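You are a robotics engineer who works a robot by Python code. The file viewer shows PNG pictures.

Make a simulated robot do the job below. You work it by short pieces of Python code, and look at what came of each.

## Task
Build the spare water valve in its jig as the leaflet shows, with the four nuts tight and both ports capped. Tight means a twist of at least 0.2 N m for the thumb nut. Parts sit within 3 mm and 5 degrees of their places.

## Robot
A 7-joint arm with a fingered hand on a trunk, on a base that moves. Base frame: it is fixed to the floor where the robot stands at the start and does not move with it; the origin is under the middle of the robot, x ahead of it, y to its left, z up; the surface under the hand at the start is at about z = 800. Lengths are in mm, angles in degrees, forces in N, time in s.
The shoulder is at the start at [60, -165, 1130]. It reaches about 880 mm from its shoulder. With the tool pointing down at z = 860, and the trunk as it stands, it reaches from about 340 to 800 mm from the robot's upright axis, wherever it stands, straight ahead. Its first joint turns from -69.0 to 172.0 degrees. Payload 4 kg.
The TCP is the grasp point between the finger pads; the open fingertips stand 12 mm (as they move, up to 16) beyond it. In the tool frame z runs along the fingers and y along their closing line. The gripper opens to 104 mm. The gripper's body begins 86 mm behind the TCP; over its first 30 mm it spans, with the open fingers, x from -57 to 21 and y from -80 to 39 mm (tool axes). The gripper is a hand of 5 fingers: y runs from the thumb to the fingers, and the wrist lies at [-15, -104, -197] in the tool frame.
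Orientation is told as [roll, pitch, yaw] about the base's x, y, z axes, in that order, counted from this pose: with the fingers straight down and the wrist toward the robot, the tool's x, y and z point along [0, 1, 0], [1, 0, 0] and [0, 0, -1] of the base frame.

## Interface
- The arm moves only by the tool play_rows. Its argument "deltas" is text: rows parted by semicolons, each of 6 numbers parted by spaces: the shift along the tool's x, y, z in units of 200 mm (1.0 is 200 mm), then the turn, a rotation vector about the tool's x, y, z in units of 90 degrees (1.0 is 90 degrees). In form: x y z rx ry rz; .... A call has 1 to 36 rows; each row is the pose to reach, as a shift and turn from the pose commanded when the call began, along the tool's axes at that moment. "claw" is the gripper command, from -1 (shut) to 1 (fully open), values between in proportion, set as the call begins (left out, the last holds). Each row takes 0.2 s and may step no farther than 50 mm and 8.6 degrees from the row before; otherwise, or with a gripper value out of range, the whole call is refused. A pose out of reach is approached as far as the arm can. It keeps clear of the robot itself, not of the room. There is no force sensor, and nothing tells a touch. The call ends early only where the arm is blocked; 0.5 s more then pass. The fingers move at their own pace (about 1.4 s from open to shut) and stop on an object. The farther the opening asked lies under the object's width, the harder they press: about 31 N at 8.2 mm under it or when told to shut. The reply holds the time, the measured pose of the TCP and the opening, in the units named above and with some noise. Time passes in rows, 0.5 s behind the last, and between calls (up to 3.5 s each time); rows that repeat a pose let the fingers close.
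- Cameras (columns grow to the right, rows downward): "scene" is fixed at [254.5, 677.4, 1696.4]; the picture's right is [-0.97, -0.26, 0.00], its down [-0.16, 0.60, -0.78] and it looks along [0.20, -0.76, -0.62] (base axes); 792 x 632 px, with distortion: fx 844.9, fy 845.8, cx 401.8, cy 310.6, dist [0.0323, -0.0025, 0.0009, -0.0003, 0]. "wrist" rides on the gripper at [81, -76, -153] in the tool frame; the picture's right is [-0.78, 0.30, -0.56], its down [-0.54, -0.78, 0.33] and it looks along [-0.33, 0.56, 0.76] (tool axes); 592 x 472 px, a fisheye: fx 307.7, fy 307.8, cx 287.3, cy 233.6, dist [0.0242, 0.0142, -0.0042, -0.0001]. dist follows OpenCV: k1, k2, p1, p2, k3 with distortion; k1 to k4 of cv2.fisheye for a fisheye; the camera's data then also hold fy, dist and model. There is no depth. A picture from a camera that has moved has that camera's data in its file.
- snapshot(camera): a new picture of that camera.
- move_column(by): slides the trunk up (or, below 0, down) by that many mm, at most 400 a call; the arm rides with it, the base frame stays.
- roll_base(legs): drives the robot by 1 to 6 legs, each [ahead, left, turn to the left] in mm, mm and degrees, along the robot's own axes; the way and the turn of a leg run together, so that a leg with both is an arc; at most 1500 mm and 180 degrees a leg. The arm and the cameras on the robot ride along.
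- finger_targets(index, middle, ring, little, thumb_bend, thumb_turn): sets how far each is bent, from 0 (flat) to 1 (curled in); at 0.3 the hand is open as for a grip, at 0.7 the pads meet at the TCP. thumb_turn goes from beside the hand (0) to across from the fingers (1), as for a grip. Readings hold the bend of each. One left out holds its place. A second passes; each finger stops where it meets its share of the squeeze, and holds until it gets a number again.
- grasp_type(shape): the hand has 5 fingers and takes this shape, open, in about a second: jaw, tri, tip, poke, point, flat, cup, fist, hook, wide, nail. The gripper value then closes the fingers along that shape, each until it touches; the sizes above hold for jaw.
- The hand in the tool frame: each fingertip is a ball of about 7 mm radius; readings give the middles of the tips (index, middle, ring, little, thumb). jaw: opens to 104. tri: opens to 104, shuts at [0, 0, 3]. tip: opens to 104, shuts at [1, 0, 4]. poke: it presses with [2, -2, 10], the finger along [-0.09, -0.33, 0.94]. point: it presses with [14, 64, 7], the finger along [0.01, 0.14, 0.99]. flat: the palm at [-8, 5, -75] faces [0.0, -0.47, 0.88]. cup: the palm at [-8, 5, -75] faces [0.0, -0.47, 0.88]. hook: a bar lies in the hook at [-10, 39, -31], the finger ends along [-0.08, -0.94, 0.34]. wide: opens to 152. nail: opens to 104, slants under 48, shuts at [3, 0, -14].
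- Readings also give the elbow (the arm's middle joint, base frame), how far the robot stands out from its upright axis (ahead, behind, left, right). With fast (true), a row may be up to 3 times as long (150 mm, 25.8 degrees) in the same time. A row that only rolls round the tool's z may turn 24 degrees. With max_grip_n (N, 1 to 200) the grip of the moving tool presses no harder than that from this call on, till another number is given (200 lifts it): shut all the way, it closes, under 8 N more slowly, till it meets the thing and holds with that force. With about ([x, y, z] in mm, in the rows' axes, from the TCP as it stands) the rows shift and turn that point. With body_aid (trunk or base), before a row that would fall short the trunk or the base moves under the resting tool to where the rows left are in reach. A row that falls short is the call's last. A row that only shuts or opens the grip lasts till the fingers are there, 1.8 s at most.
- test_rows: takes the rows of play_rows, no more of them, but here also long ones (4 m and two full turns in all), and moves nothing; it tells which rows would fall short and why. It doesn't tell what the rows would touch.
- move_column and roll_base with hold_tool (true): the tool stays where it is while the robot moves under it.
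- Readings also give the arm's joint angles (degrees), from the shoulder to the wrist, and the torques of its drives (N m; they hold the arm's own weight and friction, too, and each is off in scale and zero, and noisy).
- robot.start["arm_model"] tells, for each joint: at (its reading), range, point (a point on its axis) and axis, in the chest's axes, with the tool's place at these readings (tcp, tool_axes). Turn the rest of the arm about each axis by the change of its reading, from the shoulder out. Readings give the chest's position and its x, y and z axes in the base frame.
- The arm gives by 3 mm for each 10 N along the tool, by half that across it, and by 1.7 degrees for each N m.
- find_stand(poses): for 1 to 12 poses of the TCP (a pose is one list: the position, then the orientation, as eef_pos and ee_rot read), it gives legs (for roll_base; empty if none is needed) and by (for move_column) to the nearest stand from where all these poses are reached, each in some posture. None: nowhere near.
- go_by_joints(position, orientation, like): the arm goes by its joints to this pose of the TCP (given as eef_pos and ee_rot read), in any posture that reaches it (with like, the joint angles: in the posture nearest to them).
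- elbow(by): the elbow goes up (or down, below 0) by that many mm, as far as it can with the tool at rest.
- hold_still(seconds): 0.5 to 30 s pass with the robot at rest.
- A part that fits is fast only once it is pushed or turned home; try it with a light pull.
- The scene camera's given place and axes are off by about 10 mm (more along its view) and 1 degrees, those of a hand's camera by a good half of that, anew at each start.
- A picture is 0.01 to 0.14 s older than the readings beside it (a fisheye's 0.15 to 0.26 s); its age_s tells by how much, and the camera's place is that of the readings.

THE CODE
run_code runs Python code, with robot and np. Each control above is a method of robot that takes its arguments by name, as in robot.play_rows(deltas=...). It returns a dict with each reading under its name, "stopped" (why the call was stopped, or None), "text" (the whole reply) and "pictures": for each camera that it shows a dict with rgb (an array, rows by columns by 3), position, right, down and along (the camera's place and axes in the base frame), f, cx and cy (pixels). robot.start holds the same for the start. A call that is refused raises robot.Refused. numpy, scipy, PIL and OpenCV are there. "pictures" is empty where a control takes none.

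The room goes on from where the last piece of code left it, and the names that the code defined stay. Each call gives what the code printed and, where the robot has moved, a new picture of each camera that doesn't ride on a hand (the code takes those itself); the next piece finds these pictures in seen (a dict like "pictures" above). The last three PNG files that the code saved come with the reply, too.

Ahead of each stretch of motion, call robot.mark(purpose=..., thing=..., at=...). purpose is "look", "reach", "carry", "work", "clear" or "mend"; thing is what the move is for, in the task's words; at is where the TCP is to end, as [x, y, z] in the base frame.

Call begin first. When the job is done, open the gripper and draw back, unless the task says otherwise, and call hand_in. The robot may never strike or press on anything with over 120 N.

Request:
begin()

```text
The code runs in /workdir/runs/start0.
time_s: 0.0
eef_pos: [303.9, -424.6, 1098.6]
ee_rot: [0.2, -0.1, 0.0]
gripper_width: 103.8
shape: jaw
bend: [0.3, 0.3, 0.3, 0.3, 0.3, 0.97]
fingertips: [[5.7, 58.3, 3.0], [-11.1, 58.6, 4.2], [-27.4, 58.6, 0.1], [-43.1, 57.3, -18.7], [-0.8, -59.3, 1.9]]
joint angles: [-11.4, 68.0, 69.8, 123.8, 88.1, -113.8, 14.0]
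joint torques: [3.07, 15.22, 4.71, -0.14, -0.21, 0.68, -0.04]
elbow: [43.7, -487.1, 1020.3]
trunk travel left (down, up): [-625.0, 285.0]
robot x, y, heading: [3.0, -0.9, 0.0]
stands out: [380.0, 240.0, 240.0, 554.0]
chest position: [-0.3, -4.4, 1129.7]
chest axes: [[1.0, 0.0, -0.0006], [0.0, 1.0, 0.004], [0.0006, -0.004, 1.0]]
at 0 s; pictures: scene
```

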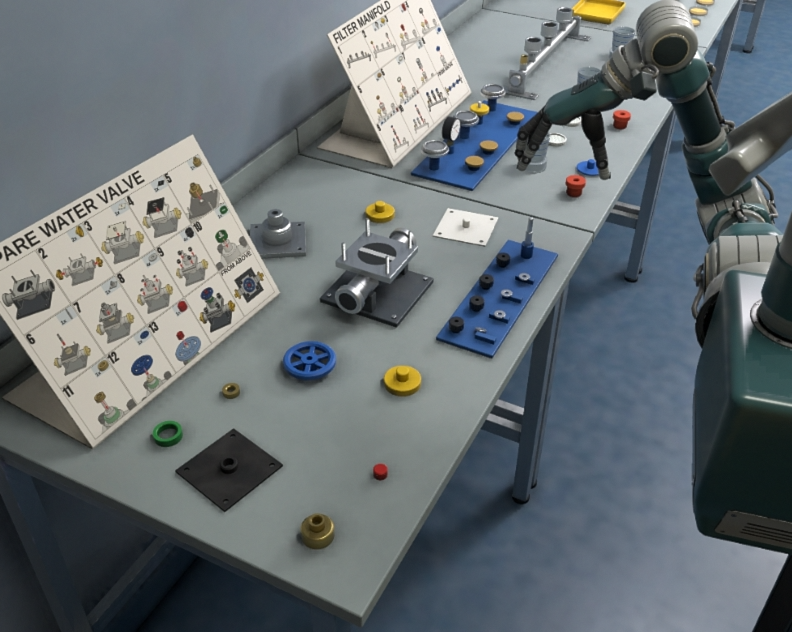

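```python
import numpy as np, cv2
from PIL import Image
print({k:v for k,v in robot.start.items() if k not in('pictures','text')})
p=robot.start['pictures']
print(p.keys())
for k in p: print({a:b for a,b in p[k].items() if a!='rgb'})
r=robot.snapshot(camera='scene'); S0=r['pictures']['scene']
w=robot.snapshot(camera='wrist'); W0=w['pictures']['wrist']
print({a:b for a,b in W0.items() if a!='rgb'})
def crop(img,x0,y0,x1,y1,s,name):
    c=cv2.resize(img[y0:y1,x0:x1],None,fx=s,fy=s,interpolation=cv2.INTER_CUBIC)
    Image.fromarray(c).save(name)
crop(S0['rgb'],0,120,300,460,4,'a.png')
crop(S0['rgb'],230,170,580,420,4,'b.png')
crop(W0['rgb'],0,0,592,472,2,'c.png')
```

```text
{'stopped': None, 'time_s': 0.0, 'eef_pos': [303.9, -424.6, 1098.6], 'ee_rot': [0.2, -0.1, 0.0], 'gripper_width': 103.8, 'shape': 'jaw', 'bend': [0.3, 0.3, 0.3, 0.3, 0.3, 0.97], 'fingertips': [[5.7, 58.3, 3.0], [-11.1, 58.6, 4.2], [-27.4, 58.6, 0.1], [-43.1, 57.3, -18.7], [-0.8, -59.3, 1.9]], 'joint angles': [-11.4, 68.0, 69.8, 123.8, 88.1, -113.8, 14.0], 'joint torques': [3.07, 15.22, 4.71, -0.14, -0.21, 0.68, -0.04], 'elbow': [43.7, -487.1, 1020.3], 'trunk travel left (down, up)': [-625.0, 285.0], 'robot x, y, heading': [3.0, -0.9, 0.0], 'stands out': [380.0, 240.0, 240.0, 554.0], 'chest position': [-0.3, -4.4, 1129.7], 'chest axes': [[1.0, 0.0, -0.0006], [0.0, 1.0, 0.004], [0.0006, -0.004, 1.0]], 'arm_model': {'at': [-11.37, 68.03, 69.77, 123.82, 88.07, -113.85, 14.04], 'range': [[-66.0, 170.0], [-23.0, 147.0], [-147.0, 147.0], [2.0, 144.0], [-164.0, 164.0], [-115.0, 115.0], [-172.0, 172.0]], 'point': [[59.3, -90.5, 0.3], [59.3, -160.5, 0.6], [51.8, -255.2, -36.4], [44.5, -483.2, -107.1], [96.6, -479.2, -16.8], [197.7, -429.6, 169.4], [230.8, -429.9, 125.5]], 'axis': [[0.0, -1.0, 0.004], [-0.9805, 0.0008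, 0.1966], [-0.0736, -0.9288, -0.3631], [-0.8569, -0.1274, 0.4995], [0.4648, 0.2279, 0.8556], [0.1938, -0.9691, 0.1528], [0.6022, -0.0055, -0.7983]], 'slides': [False, False, False, False, False, False, False], 'tcp': [302.2, -416.0, -27.9], 'tool_axes': [[-0.0001, 1.0, -0.0069], [1.0, 0.0001, 0.0005], [0.0005, -0.0069, -1.0]]}}
dict_keys(['scene', 'wrist'])
{'position': array([ 254.5,  677.4, 1696.4]), 'right': array([-0.9657, -0.2597,  0.    ]), 'down': array([-0.1618,  0.6018, -0.7821]), 'along': array([ 0.2031, -0.7552, -0.6232]), 'f': 844.9, 'cx': 401.8, 'cy': 310.6, 'fy': 845.8, 'dist': array([ 0.0323, -0.0025,  0.0009, -0.0003,  0.    ]), 'model': 'radial', 'age_s': 0.107}
{'position': array([ 227.8, -343.4, 1252. ]), 'right': array([ 0.2956, -0.7771,  0.5556]), 'down': array([-0.7778, -0.5334, -0.3323]), 'along': array([ 0.5546, -0.334 , -0.7622]), 'f': 307.7, 'cx': 287.3, 'cy': 233.6, 'fy': 307.8, 'dist': array([ 0.0242,  0.0142, -0.0042, -0.0001]), 'model': 'fisheye', 'age_s': 0.24}
{'position': array([ 227.8, -343.4, 1252. ]), 'right': array([ 0.2956, -0.7771,  0.5556]), 'down': array([-0.7778, -0.5334, -0.3323]), 'along': array([ 0.5546, -0.334 , -0.7622]), 'f': 307.7, 'cx': 287.3, 'cy': 233.6, 'fy': 307.8, 'dist': array([ 0.0242,  0.0142, -0.0042, -0.0001]), 'model': 'fisheye', 'age_s': 0.24}
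at 0 s; pictures: a.png, b.png, c.png
```

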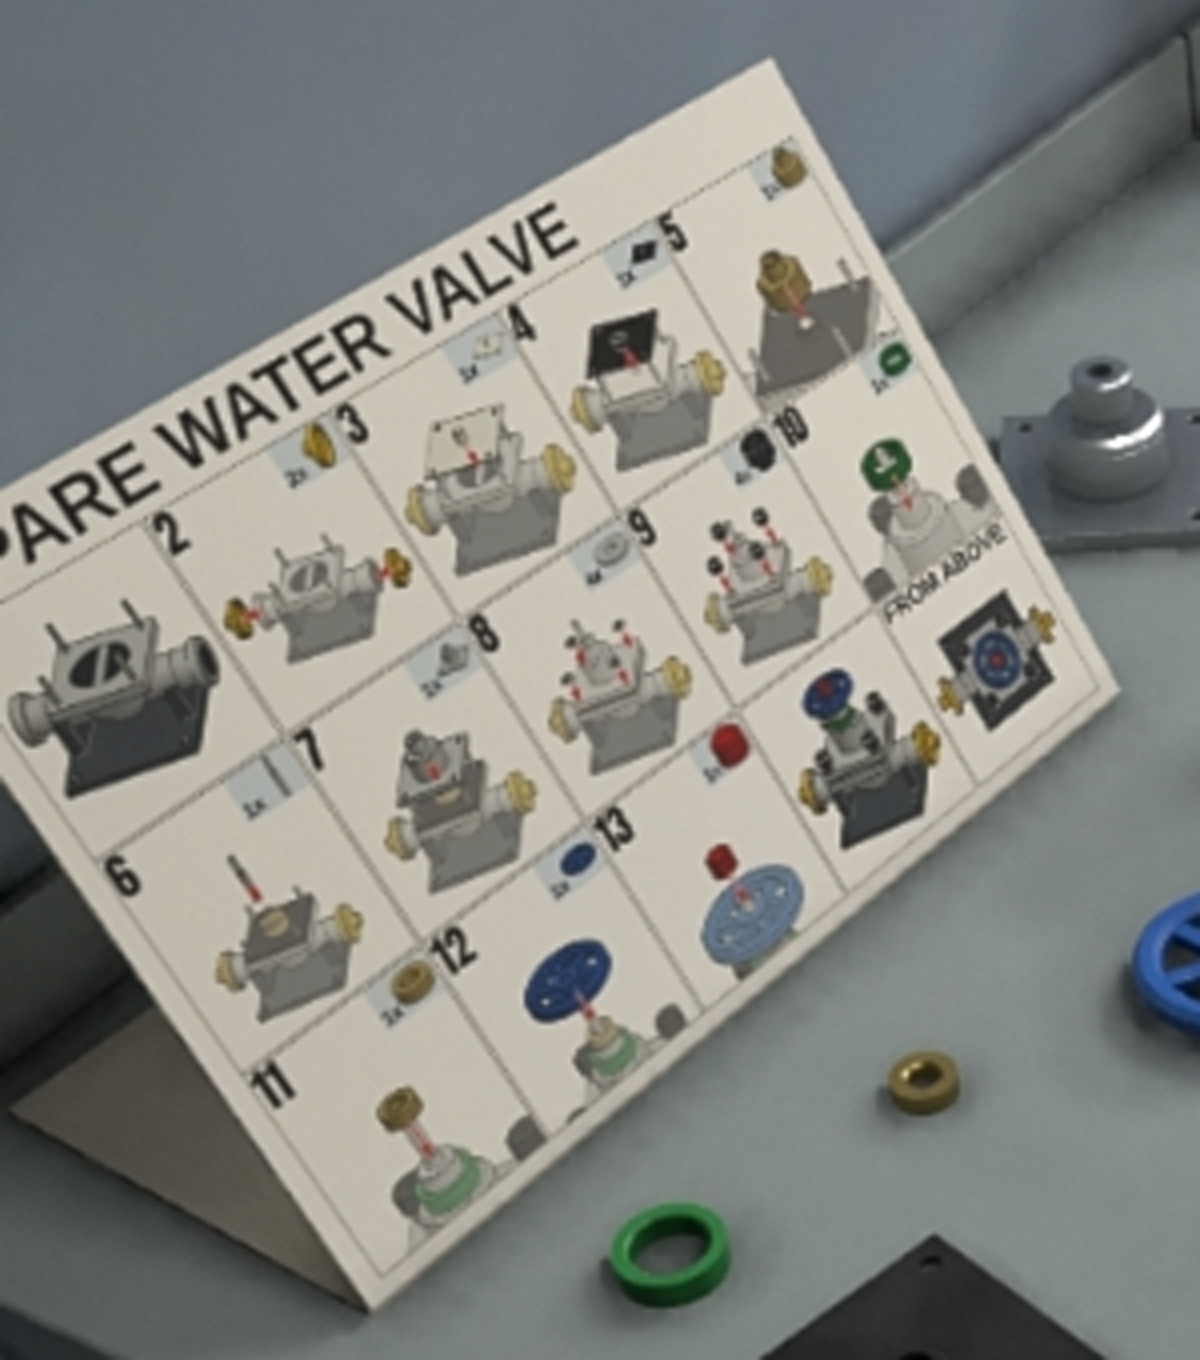

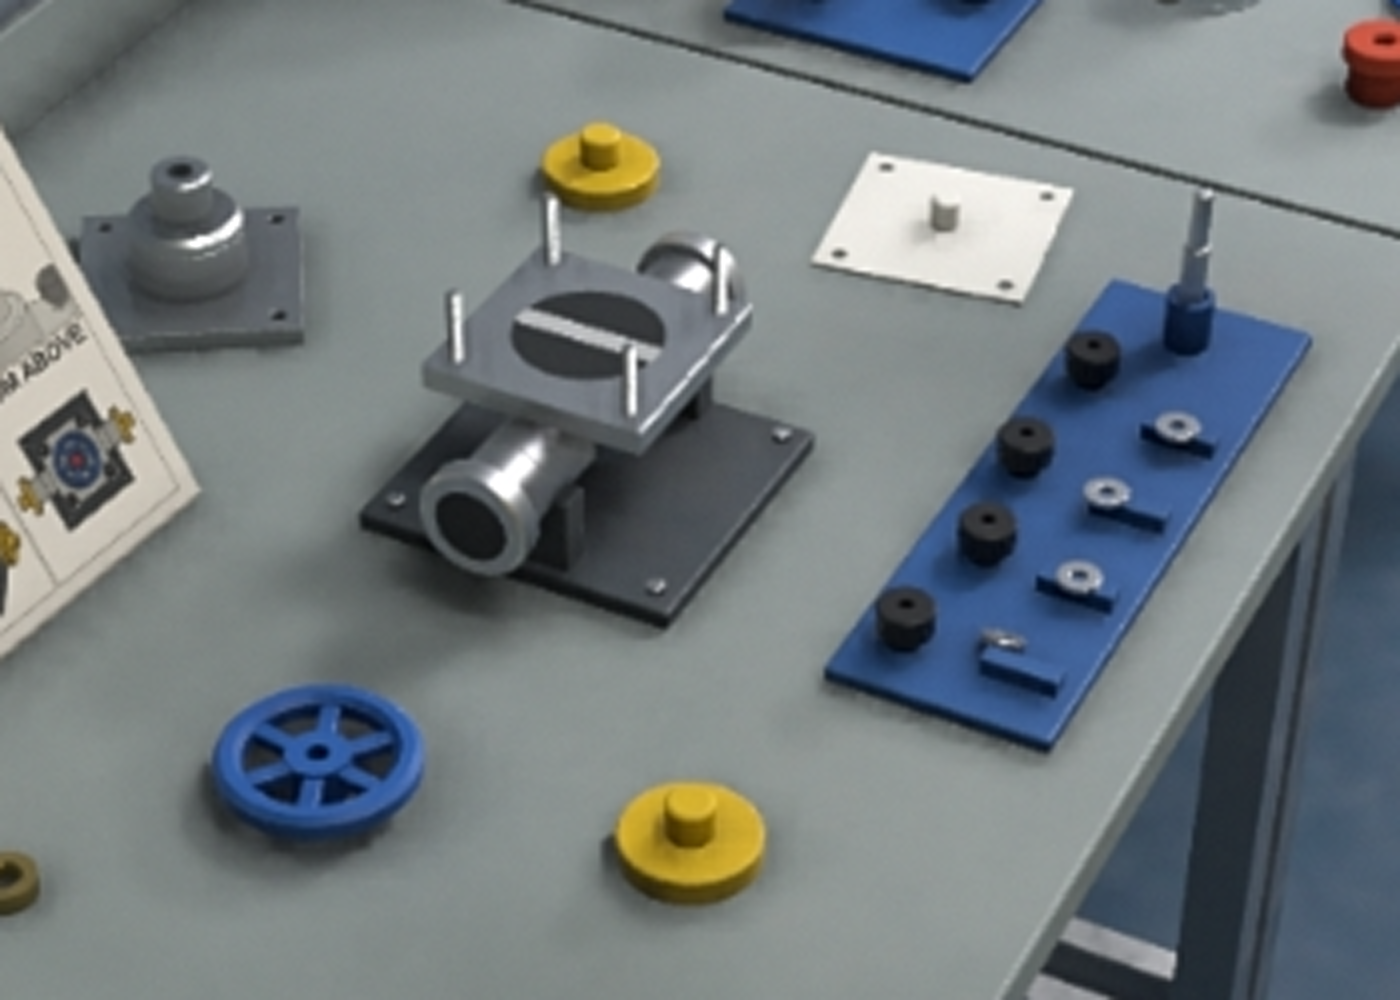

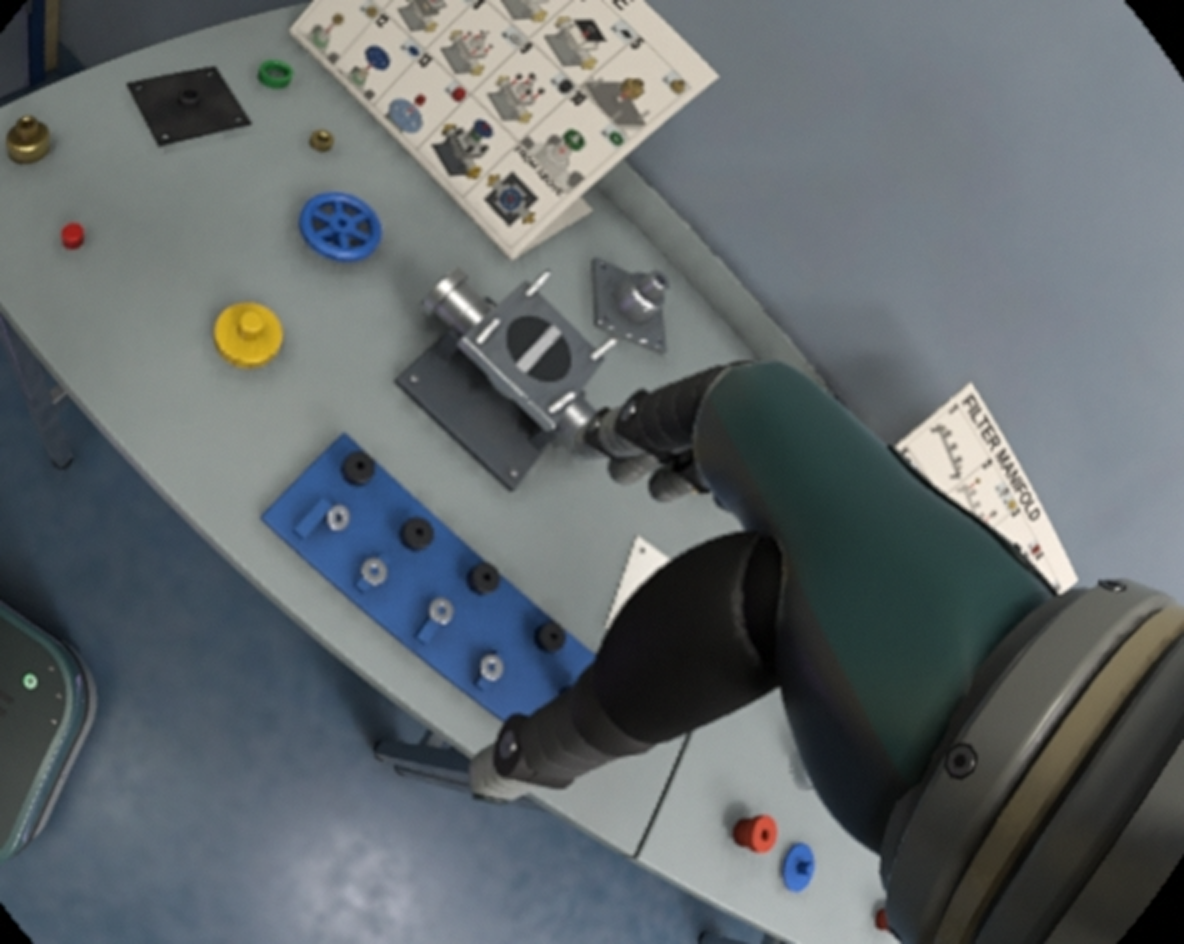

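```python
from scipy.spatial.transform import Rotation as Rot
from scipy.optimize import least_squares
np.set_printoptions(precision=2,suppress=True,linewidth=160)
def snap(cam,n=1):
    ps=[robot.snapshot(camera=cam)['pictures'][cam] for i in range(n)]
    P=dict(ps[-1]); P['rgb']=np.mean([q['rgb'].astype(np.float32) for q in ps],0)
    for k in ('position','right','down','along'): P[k]=np.mean([q[k] for q in ps],0)
    return P
def K(P): return np.array([[P['f'],0,P['cx']],[0,P['fy'],P['cy']],[0,0,1.]])
def RC(P):
    M=np.stack([P['right'],P['down'],P['along']],1).astype(float)
    u,s,vt=np.linalg.svd(M); return u@vt
def proj(P,X):
    X=np.atleast_2d(np.array(X,float)); c=(X-P['position'])@RC(P)
    if P['model']=='fisheye':
        r=np.hypot(c[:,0],c[:,1])+1e-12; th=np.arctan2(r,c[:,2]); k=P['dist']
        td=th*(1+k[0]*th**2+k[1]*th**4+k[2]*th**6+k[3]*th**8)
        return np.stack([P['f']*td*c[:,0]/r+P['cx'],P['fy']*td*c[:,1]/r+P['cy']],1)
    x=c[:,0]/c[:,2];y=c[:,1]/c[:,2];k1,k2,p1,p2,k3=P['dist'];r2=x*x+y*y
    g=1+k1*r2+k2*r2**2+k3*r2**3
    xd=x*g+2*p1*x*y+p2*(r2+2*x*x); yd=y*g+p1*(r2+2*y*y)+2*p2*x*y
    return np.stack([P['f']*xd+P['cx'],P['fy']*yd+P['cy']],1)
def ray(P,uv):
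    uv=np.atleast_2d(np.array(uv,float))
    if P['model']=='fisheye':
        x=(uv[:,0]-P['cx'])/P['f'];y=(uv[:,1]-P['cy'])/P['fy'];td=np.hypot(x,y)+1e-12;th=td.copy();k=P['dist']
        for i in range(20): th=td/(1+k[0]*th**2+k[1]*th**4+k[2]*th**6+k[3]*th**8)
        d=np.stack([np.sin(th)*x/td,np.sin(th)*y/td,np.cos(th)],1)
    else:
        n=cv2.undistortPoints(uv.reshape(-1,1,2),K(P),np.array(P['dist'],float)).reshape(-1,2)
        d=np.c_[n,np.ones(len(n))]; d/=np.linalg.norm(d,axis=1)[:,None]
    return d@RC(P).T
def onz(P,uv,z):
    d=ray(P,uv); t=(np.array(z)-P['position'][2])/d[:,2]; return P['position']+d*t[:,None]
def tri(obs):
    A=np.zeros((3,3));b=np.zeros(3);L=[]
    for P,uv in obs:
        d=ray(P,uv)[0];M=np.eye(3)-np.outer(d,d);A+=M;b+=M@P['position'];L.append((M,P['position']))
    X=np.linalg.solve(A,b); return X,[np.linalg.norm(M@(X-o)) for M,o in L]
def u8(a): return np.clip(a,0,255).astype(np.uint8)
def crop(img,x0,y0,x1,y1,s,name=None,grid=0,gam=1):
    c=u8(255*(np.clip(cv2.resize(img[y0:y1,x0:x1].astype(np.float32),None,fx=s,fy=s,interpolation=cv2.INTER_CUBIC),0,255)/255)**gam).copy()
    if grid:
        for x in range((x0//grid+1)*grid,x1,grid):
            X=int((x-x0+.5)*s); cv2.line(c,(X,0),(X,8),(255,255,0),1); cv2.putText(c,str(x),(X-12,20),0,.4,(255,255,0),1)
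        for y in range((y0//grid+1)*grid,y1,grid):
            Y=int((y-y0+.5)*s); cv2.line(c,(0,Y),(8,Y),(255,255,0),1); cv2.putText(c,str(y),(10,Y+4),0,.4,(255,255,0),1)
    if name: Image.fromarray(c).save(name)
    return c
S0=snap('scene',12); W0=snap('wrist',12)
# rectify leaflet
src=np.float32([[-25,283],[192.5,134],[280,293],[93,448]])
dst=np.float32([[0,0],[1600,0],[1600,1200],[0,1200]])
H=cv2.getPerspectiveTransform(src,dst)
im=cv2.warpPerspective(S0['rgb'],H,(1600,1200),flags=cv2.INTER_LANCZOS4)
im=im+1.2*(im-cv2.GaussianBlur(im,(0,0),6))
Image.fromarray(u8(im)).save('a.png')
def topview(P,x0,x1,y0,y1,z,s,name=None,grid=0,gam=1):
    # image up = +x, image left = +y
    h=int((x1-x0)*s);w=int((y1-y0)*s)
    xs=x1-(np.arange(h)+.5)/s; ys=y1-(np.arange(w)+.5)/s
    X,Y=np.meshgrid(xs,ys,indexing='ij')
    uv=proj(P,np.c_[X.ravel(),Y.ravel(),np.full(X.size,z)]).astype(np.float32).reshape(h,w,2)
    c=cv2.remap(P['rgb'].astype(np.float32),uv[...,0],uv[...,1],cv2.INTER_CUBIC)
    c=u8(255*(np.clip(c,0,255)/255)**gam).copy()
    if grid:
        for x in np.arange(np.ceil(x0/grid)*grid,x1,grid):
            r=int((x1-x)*s); cv2.line(c,(0,r),(10,r),(255,255,0),1); cv2.putText(c,str(int(x)),(12,r+4),0,.4,(255,0,255),1)
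            for y in np.arange(np.ceil(y0/grid)*grid,y1,grid): cv2.circle(c,(int((y1-y)*s),r),1,(255,0,255),-1)
        for y in np.arange(np.ceil(y0/grid)*grid,y1,grid):
            q=int((y1-y)*s); cv2.line(c,(q,0),(q,10),(255,255,0),1); cv2.putText(c,str(int(y)),(q-14,22),0,.4,(255,0,255),1)
    if name: Image.fromarray(c).save(name)
    return c
topview(S0,200,950,-700,300,800,1.5,'b.png',50)
topview(W0,200,950,-700,300,800,1.5,'c.png',50)
```

```text
at 0 s; pictures: a.png, b.png, c.png
```

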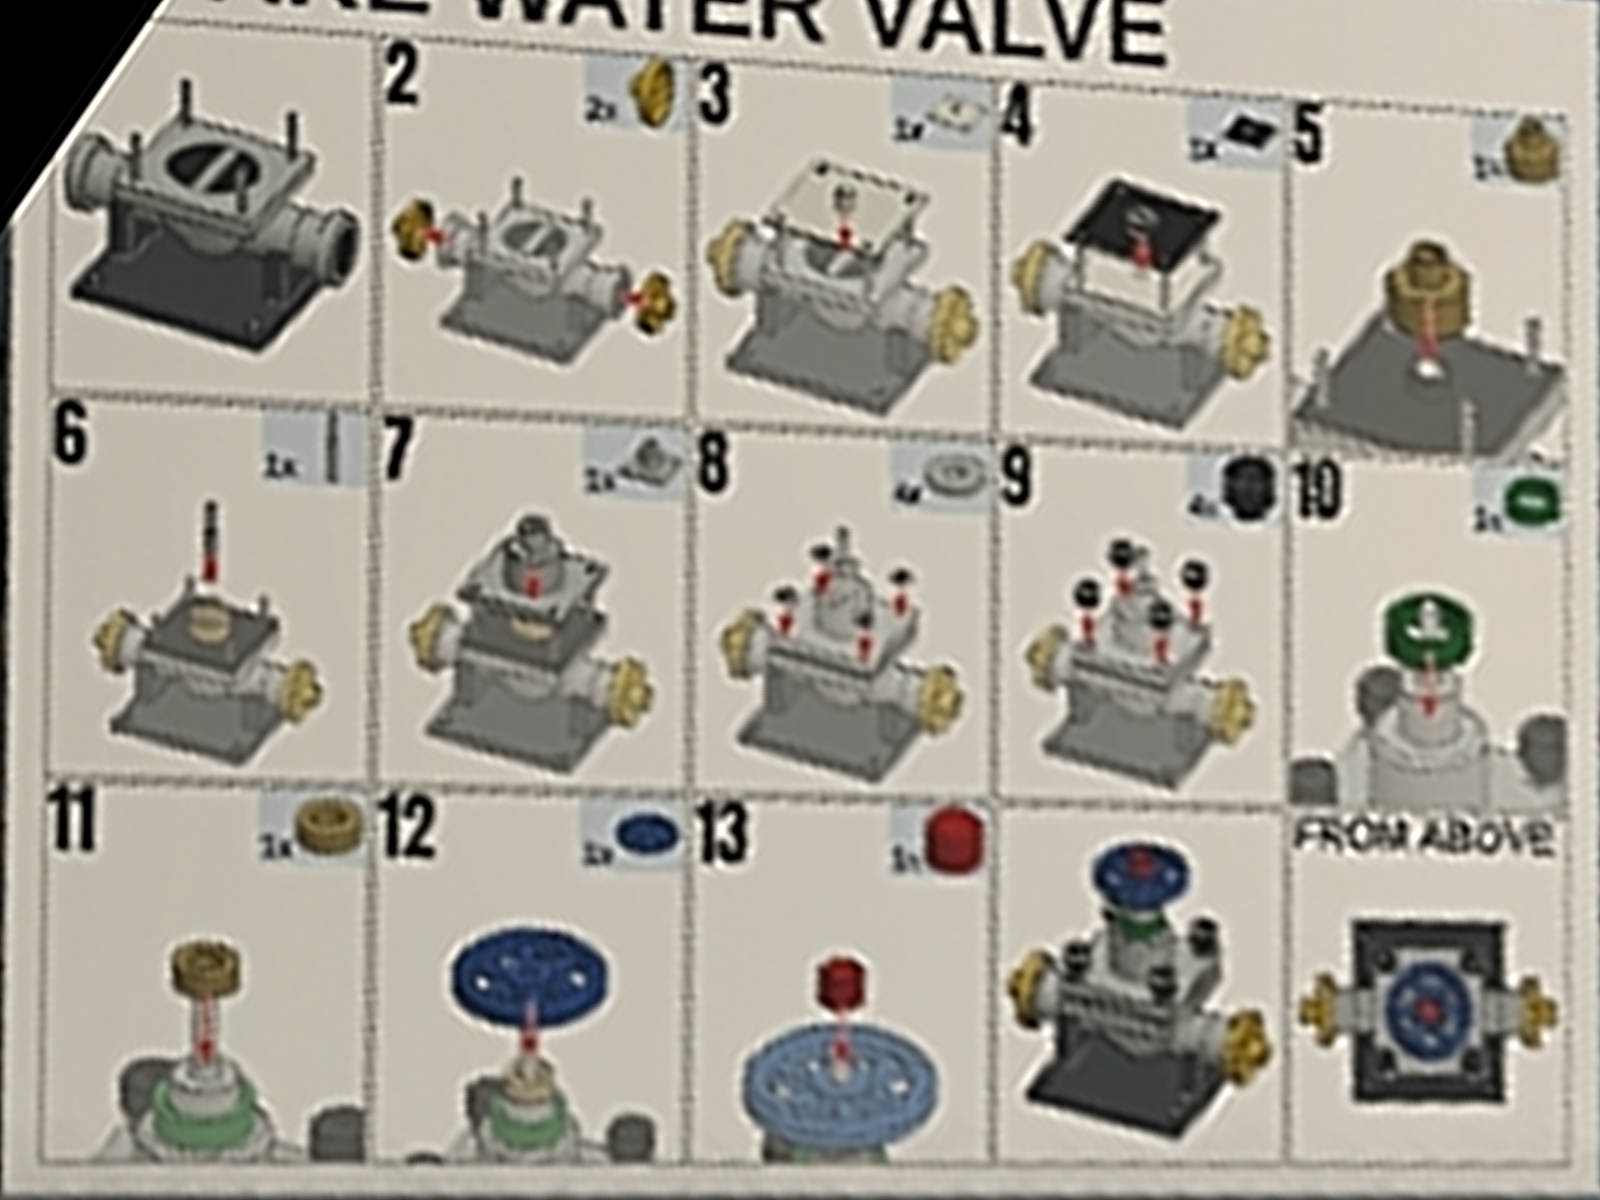

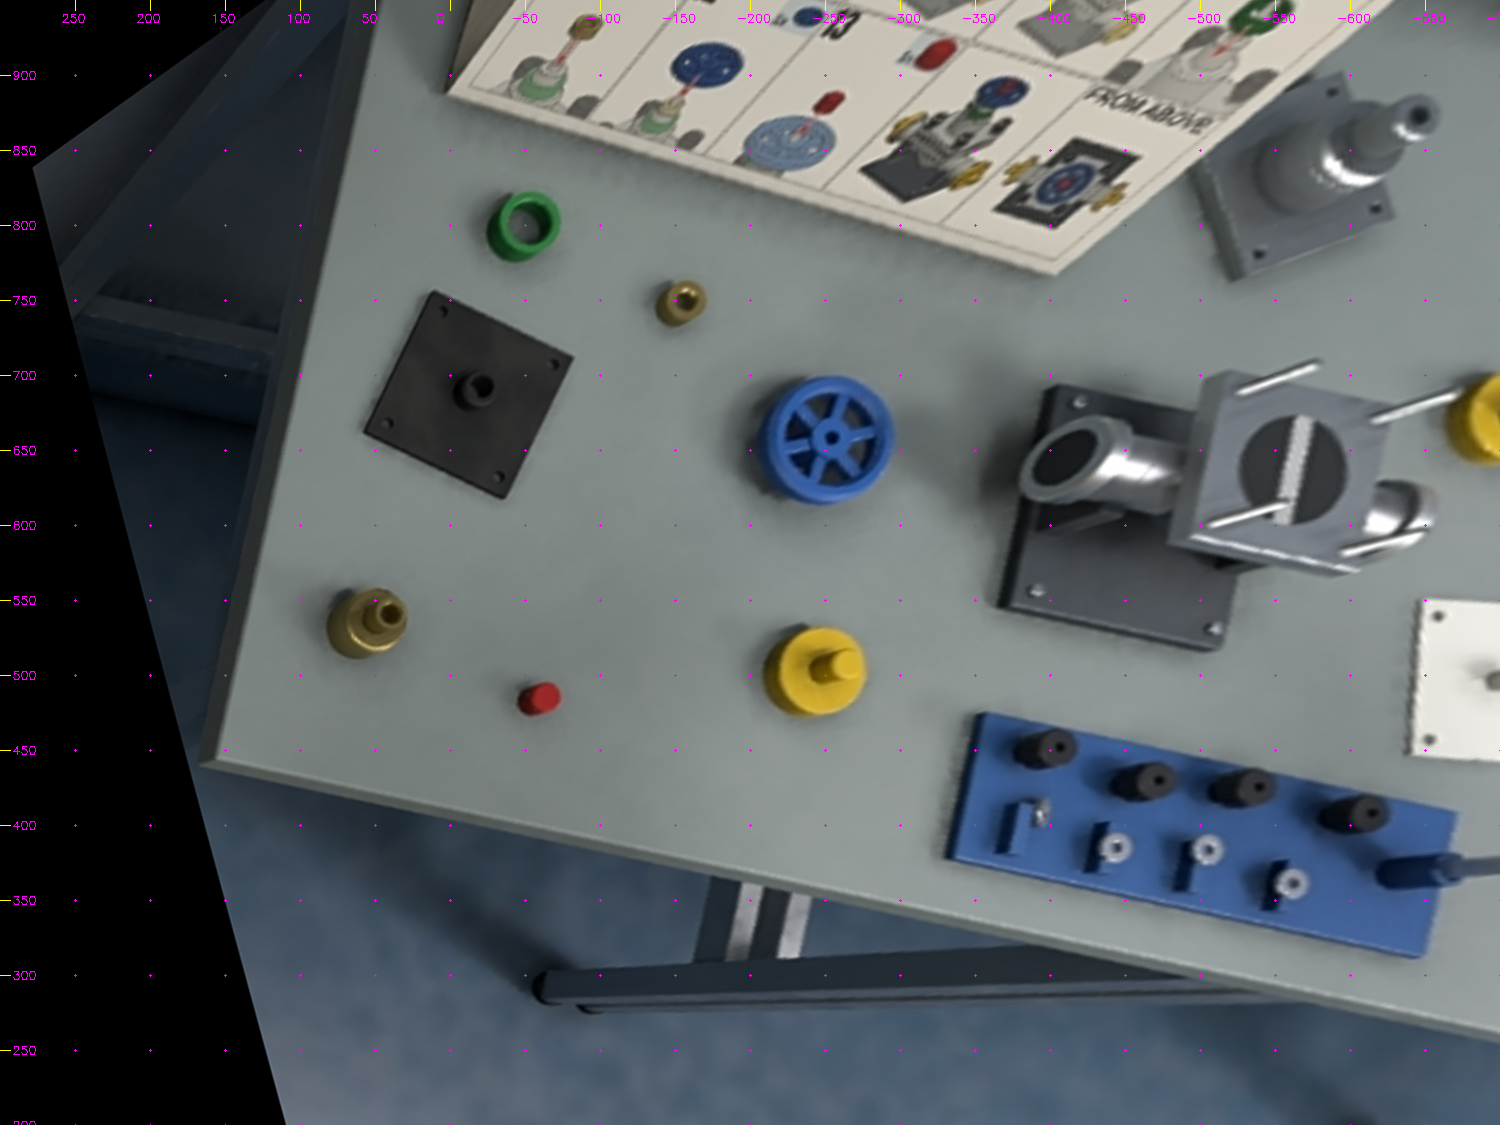

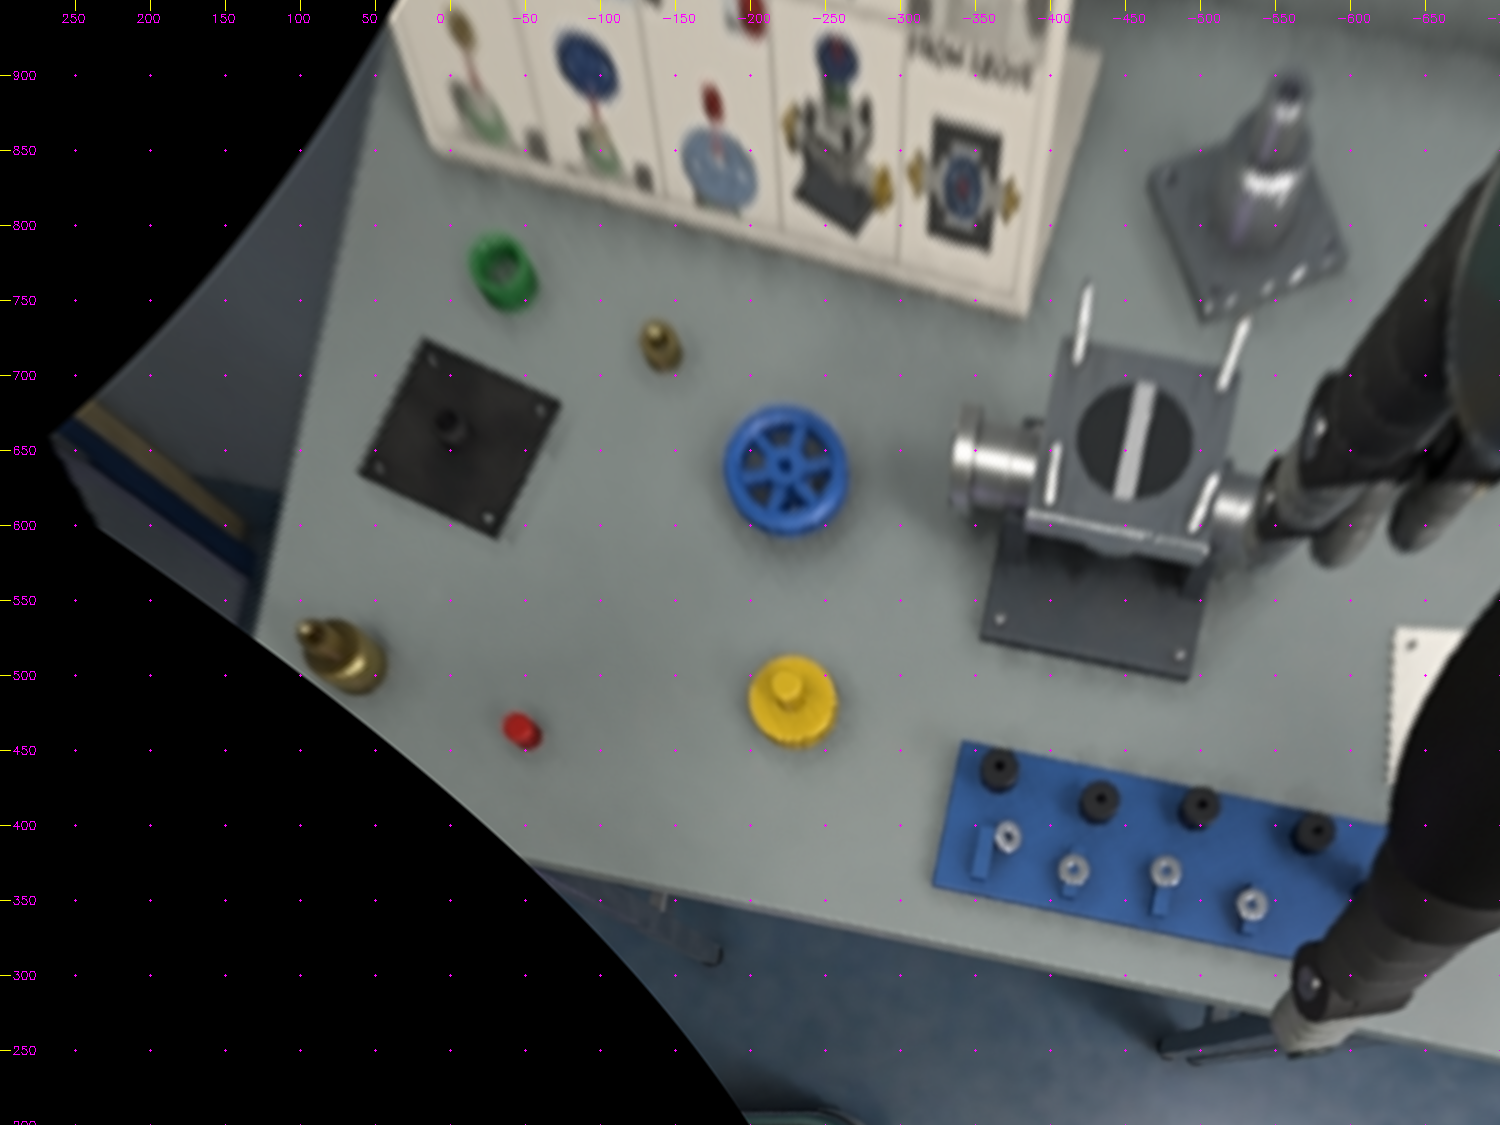

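```python
import time
crop(S0['rgb'],310,190,450,330,9,'a.png',10,0.8)
crop(S0['rgb'],425,200,565,365,8,'b.png',10,0.8)
crop(W0['rgb'],120,110,350,370,5,'c.png',10,0.8)
print(robot.test_rows(deltas="0 0 0.1 0 0 0")['text'])
print([m for m in dir(robot) if not m.startswith('_')])
```

```text
every row is in reach
fingertips at the last pose, as now bent (base frame): [[361.0, -418.0, 1076.0], [362.0, -435.0, 1075.0], [362.0, -452.0, 1079.0], [360.0, -467.0, 1098.0], [244.0, -424.0, 1077.0]]
['Refused', 'start']
at 0 s; pictures: scene, a.png, b.png, c.png
```

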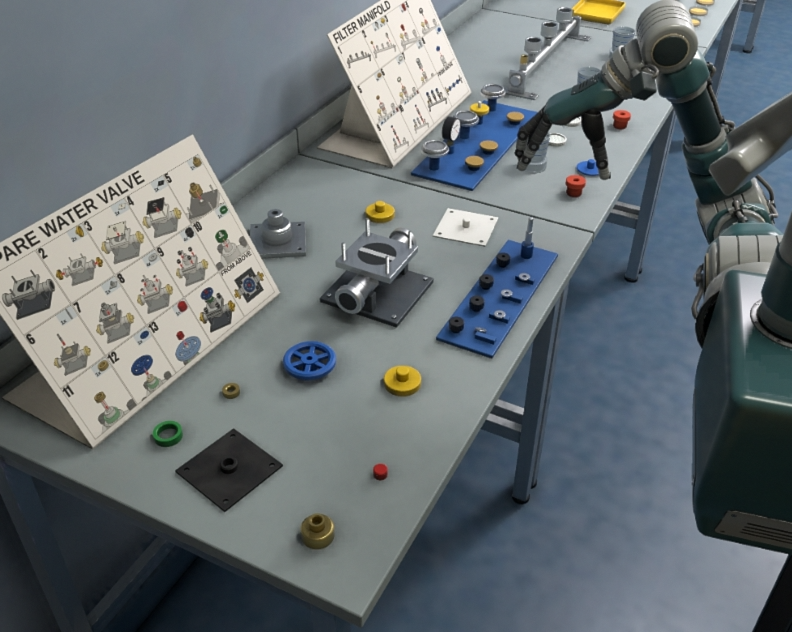

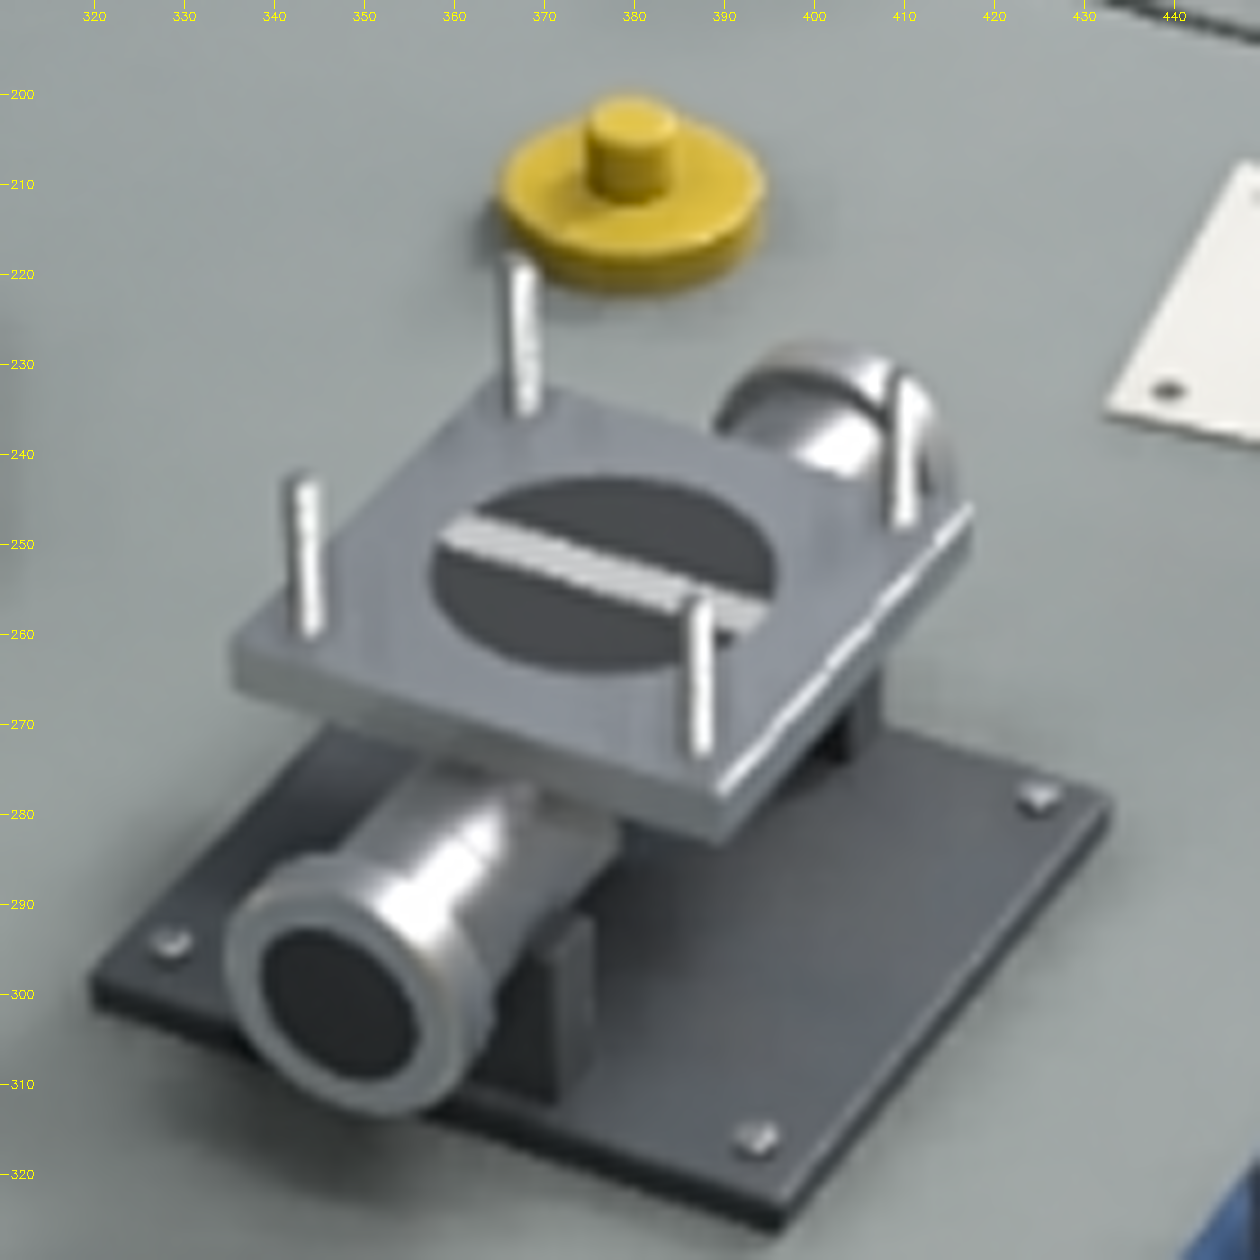

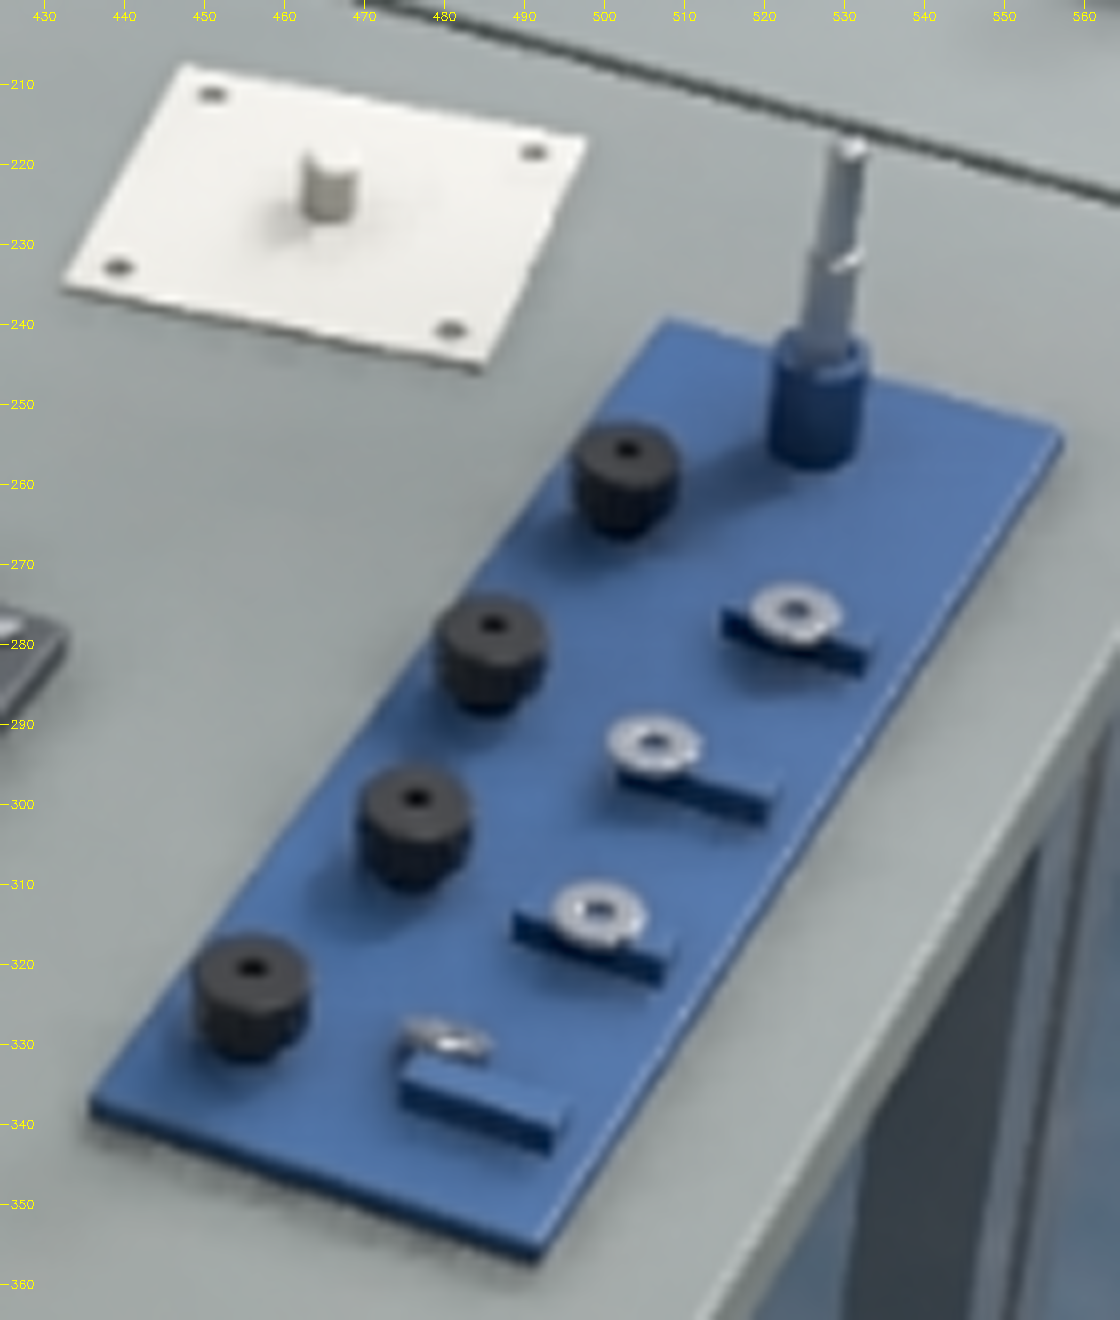

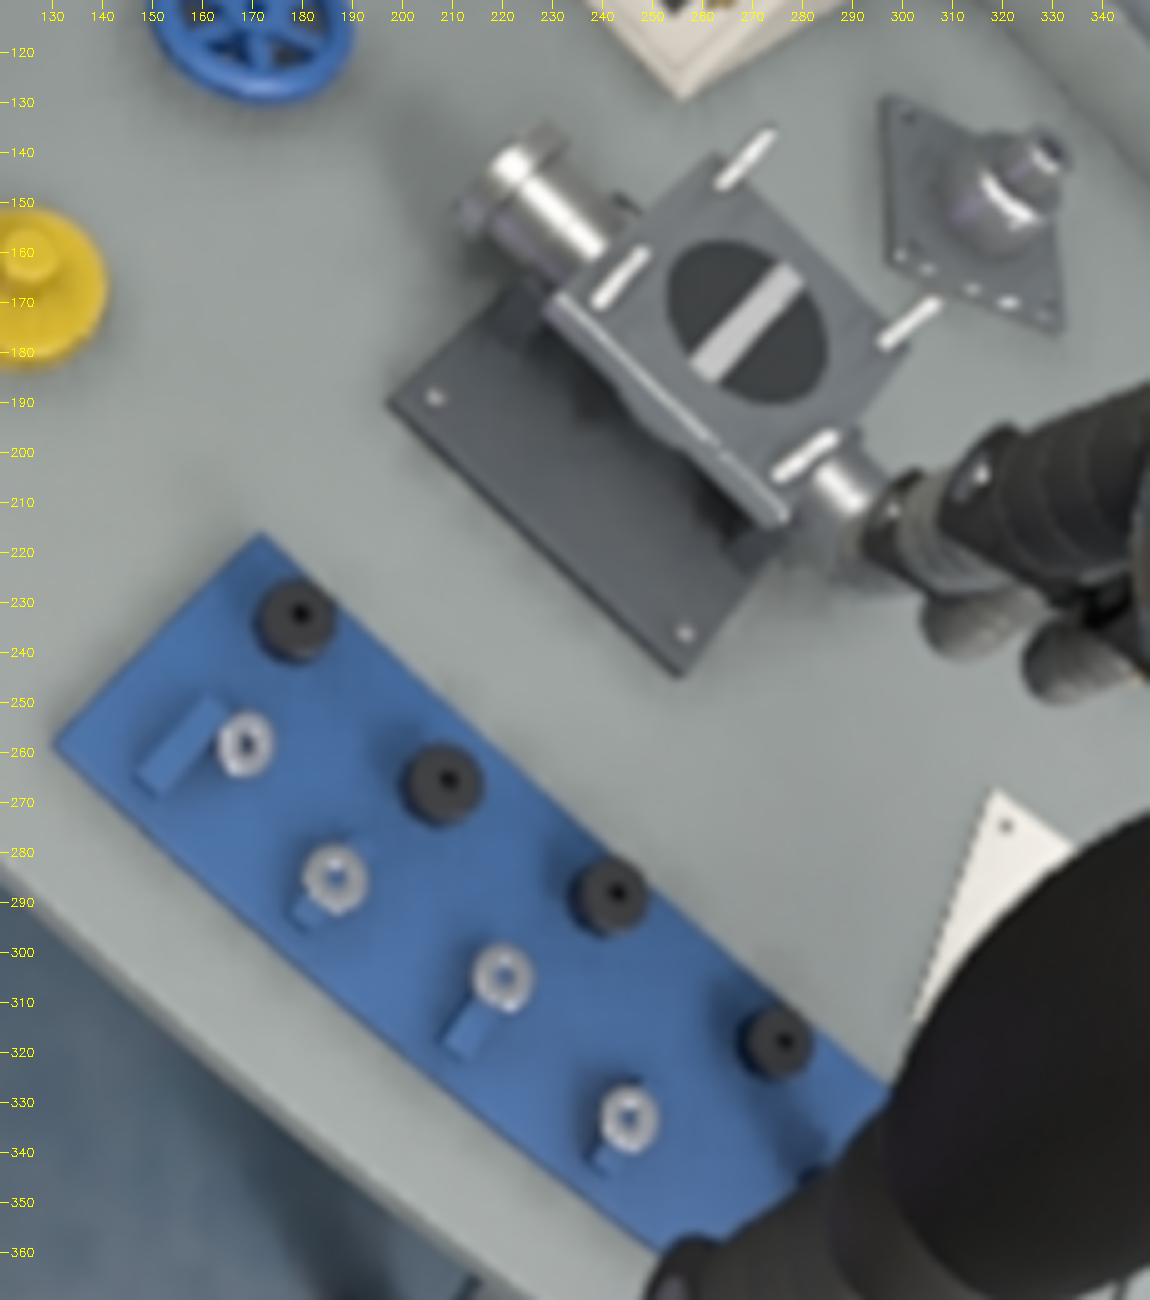

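```python
crop(S0['rgb'],140,330,430,560,5,'a.png',10,0.7)
crop(W0['rgb'],0,10,210,200,6,'b.png',10,0.7)
a=crop(S0['rgb'],240,195,320,265,9,None,10,0.8); b=crop(W0['rgb'],280,115,360,185,9,None,10,0.8)
c=crop(S0['rgb'],505,115,585,185,9,None,10,0.7); d=crop(S0['rgb'],560,115,640,185,9,None,10,0.7)
Image.fromarray(np.vstack([np.hstack([a,b]),np.hstack([c,d])])).save('c.png')
```

```text
at 0 s; pictures: a.png, b.png, c.png
```

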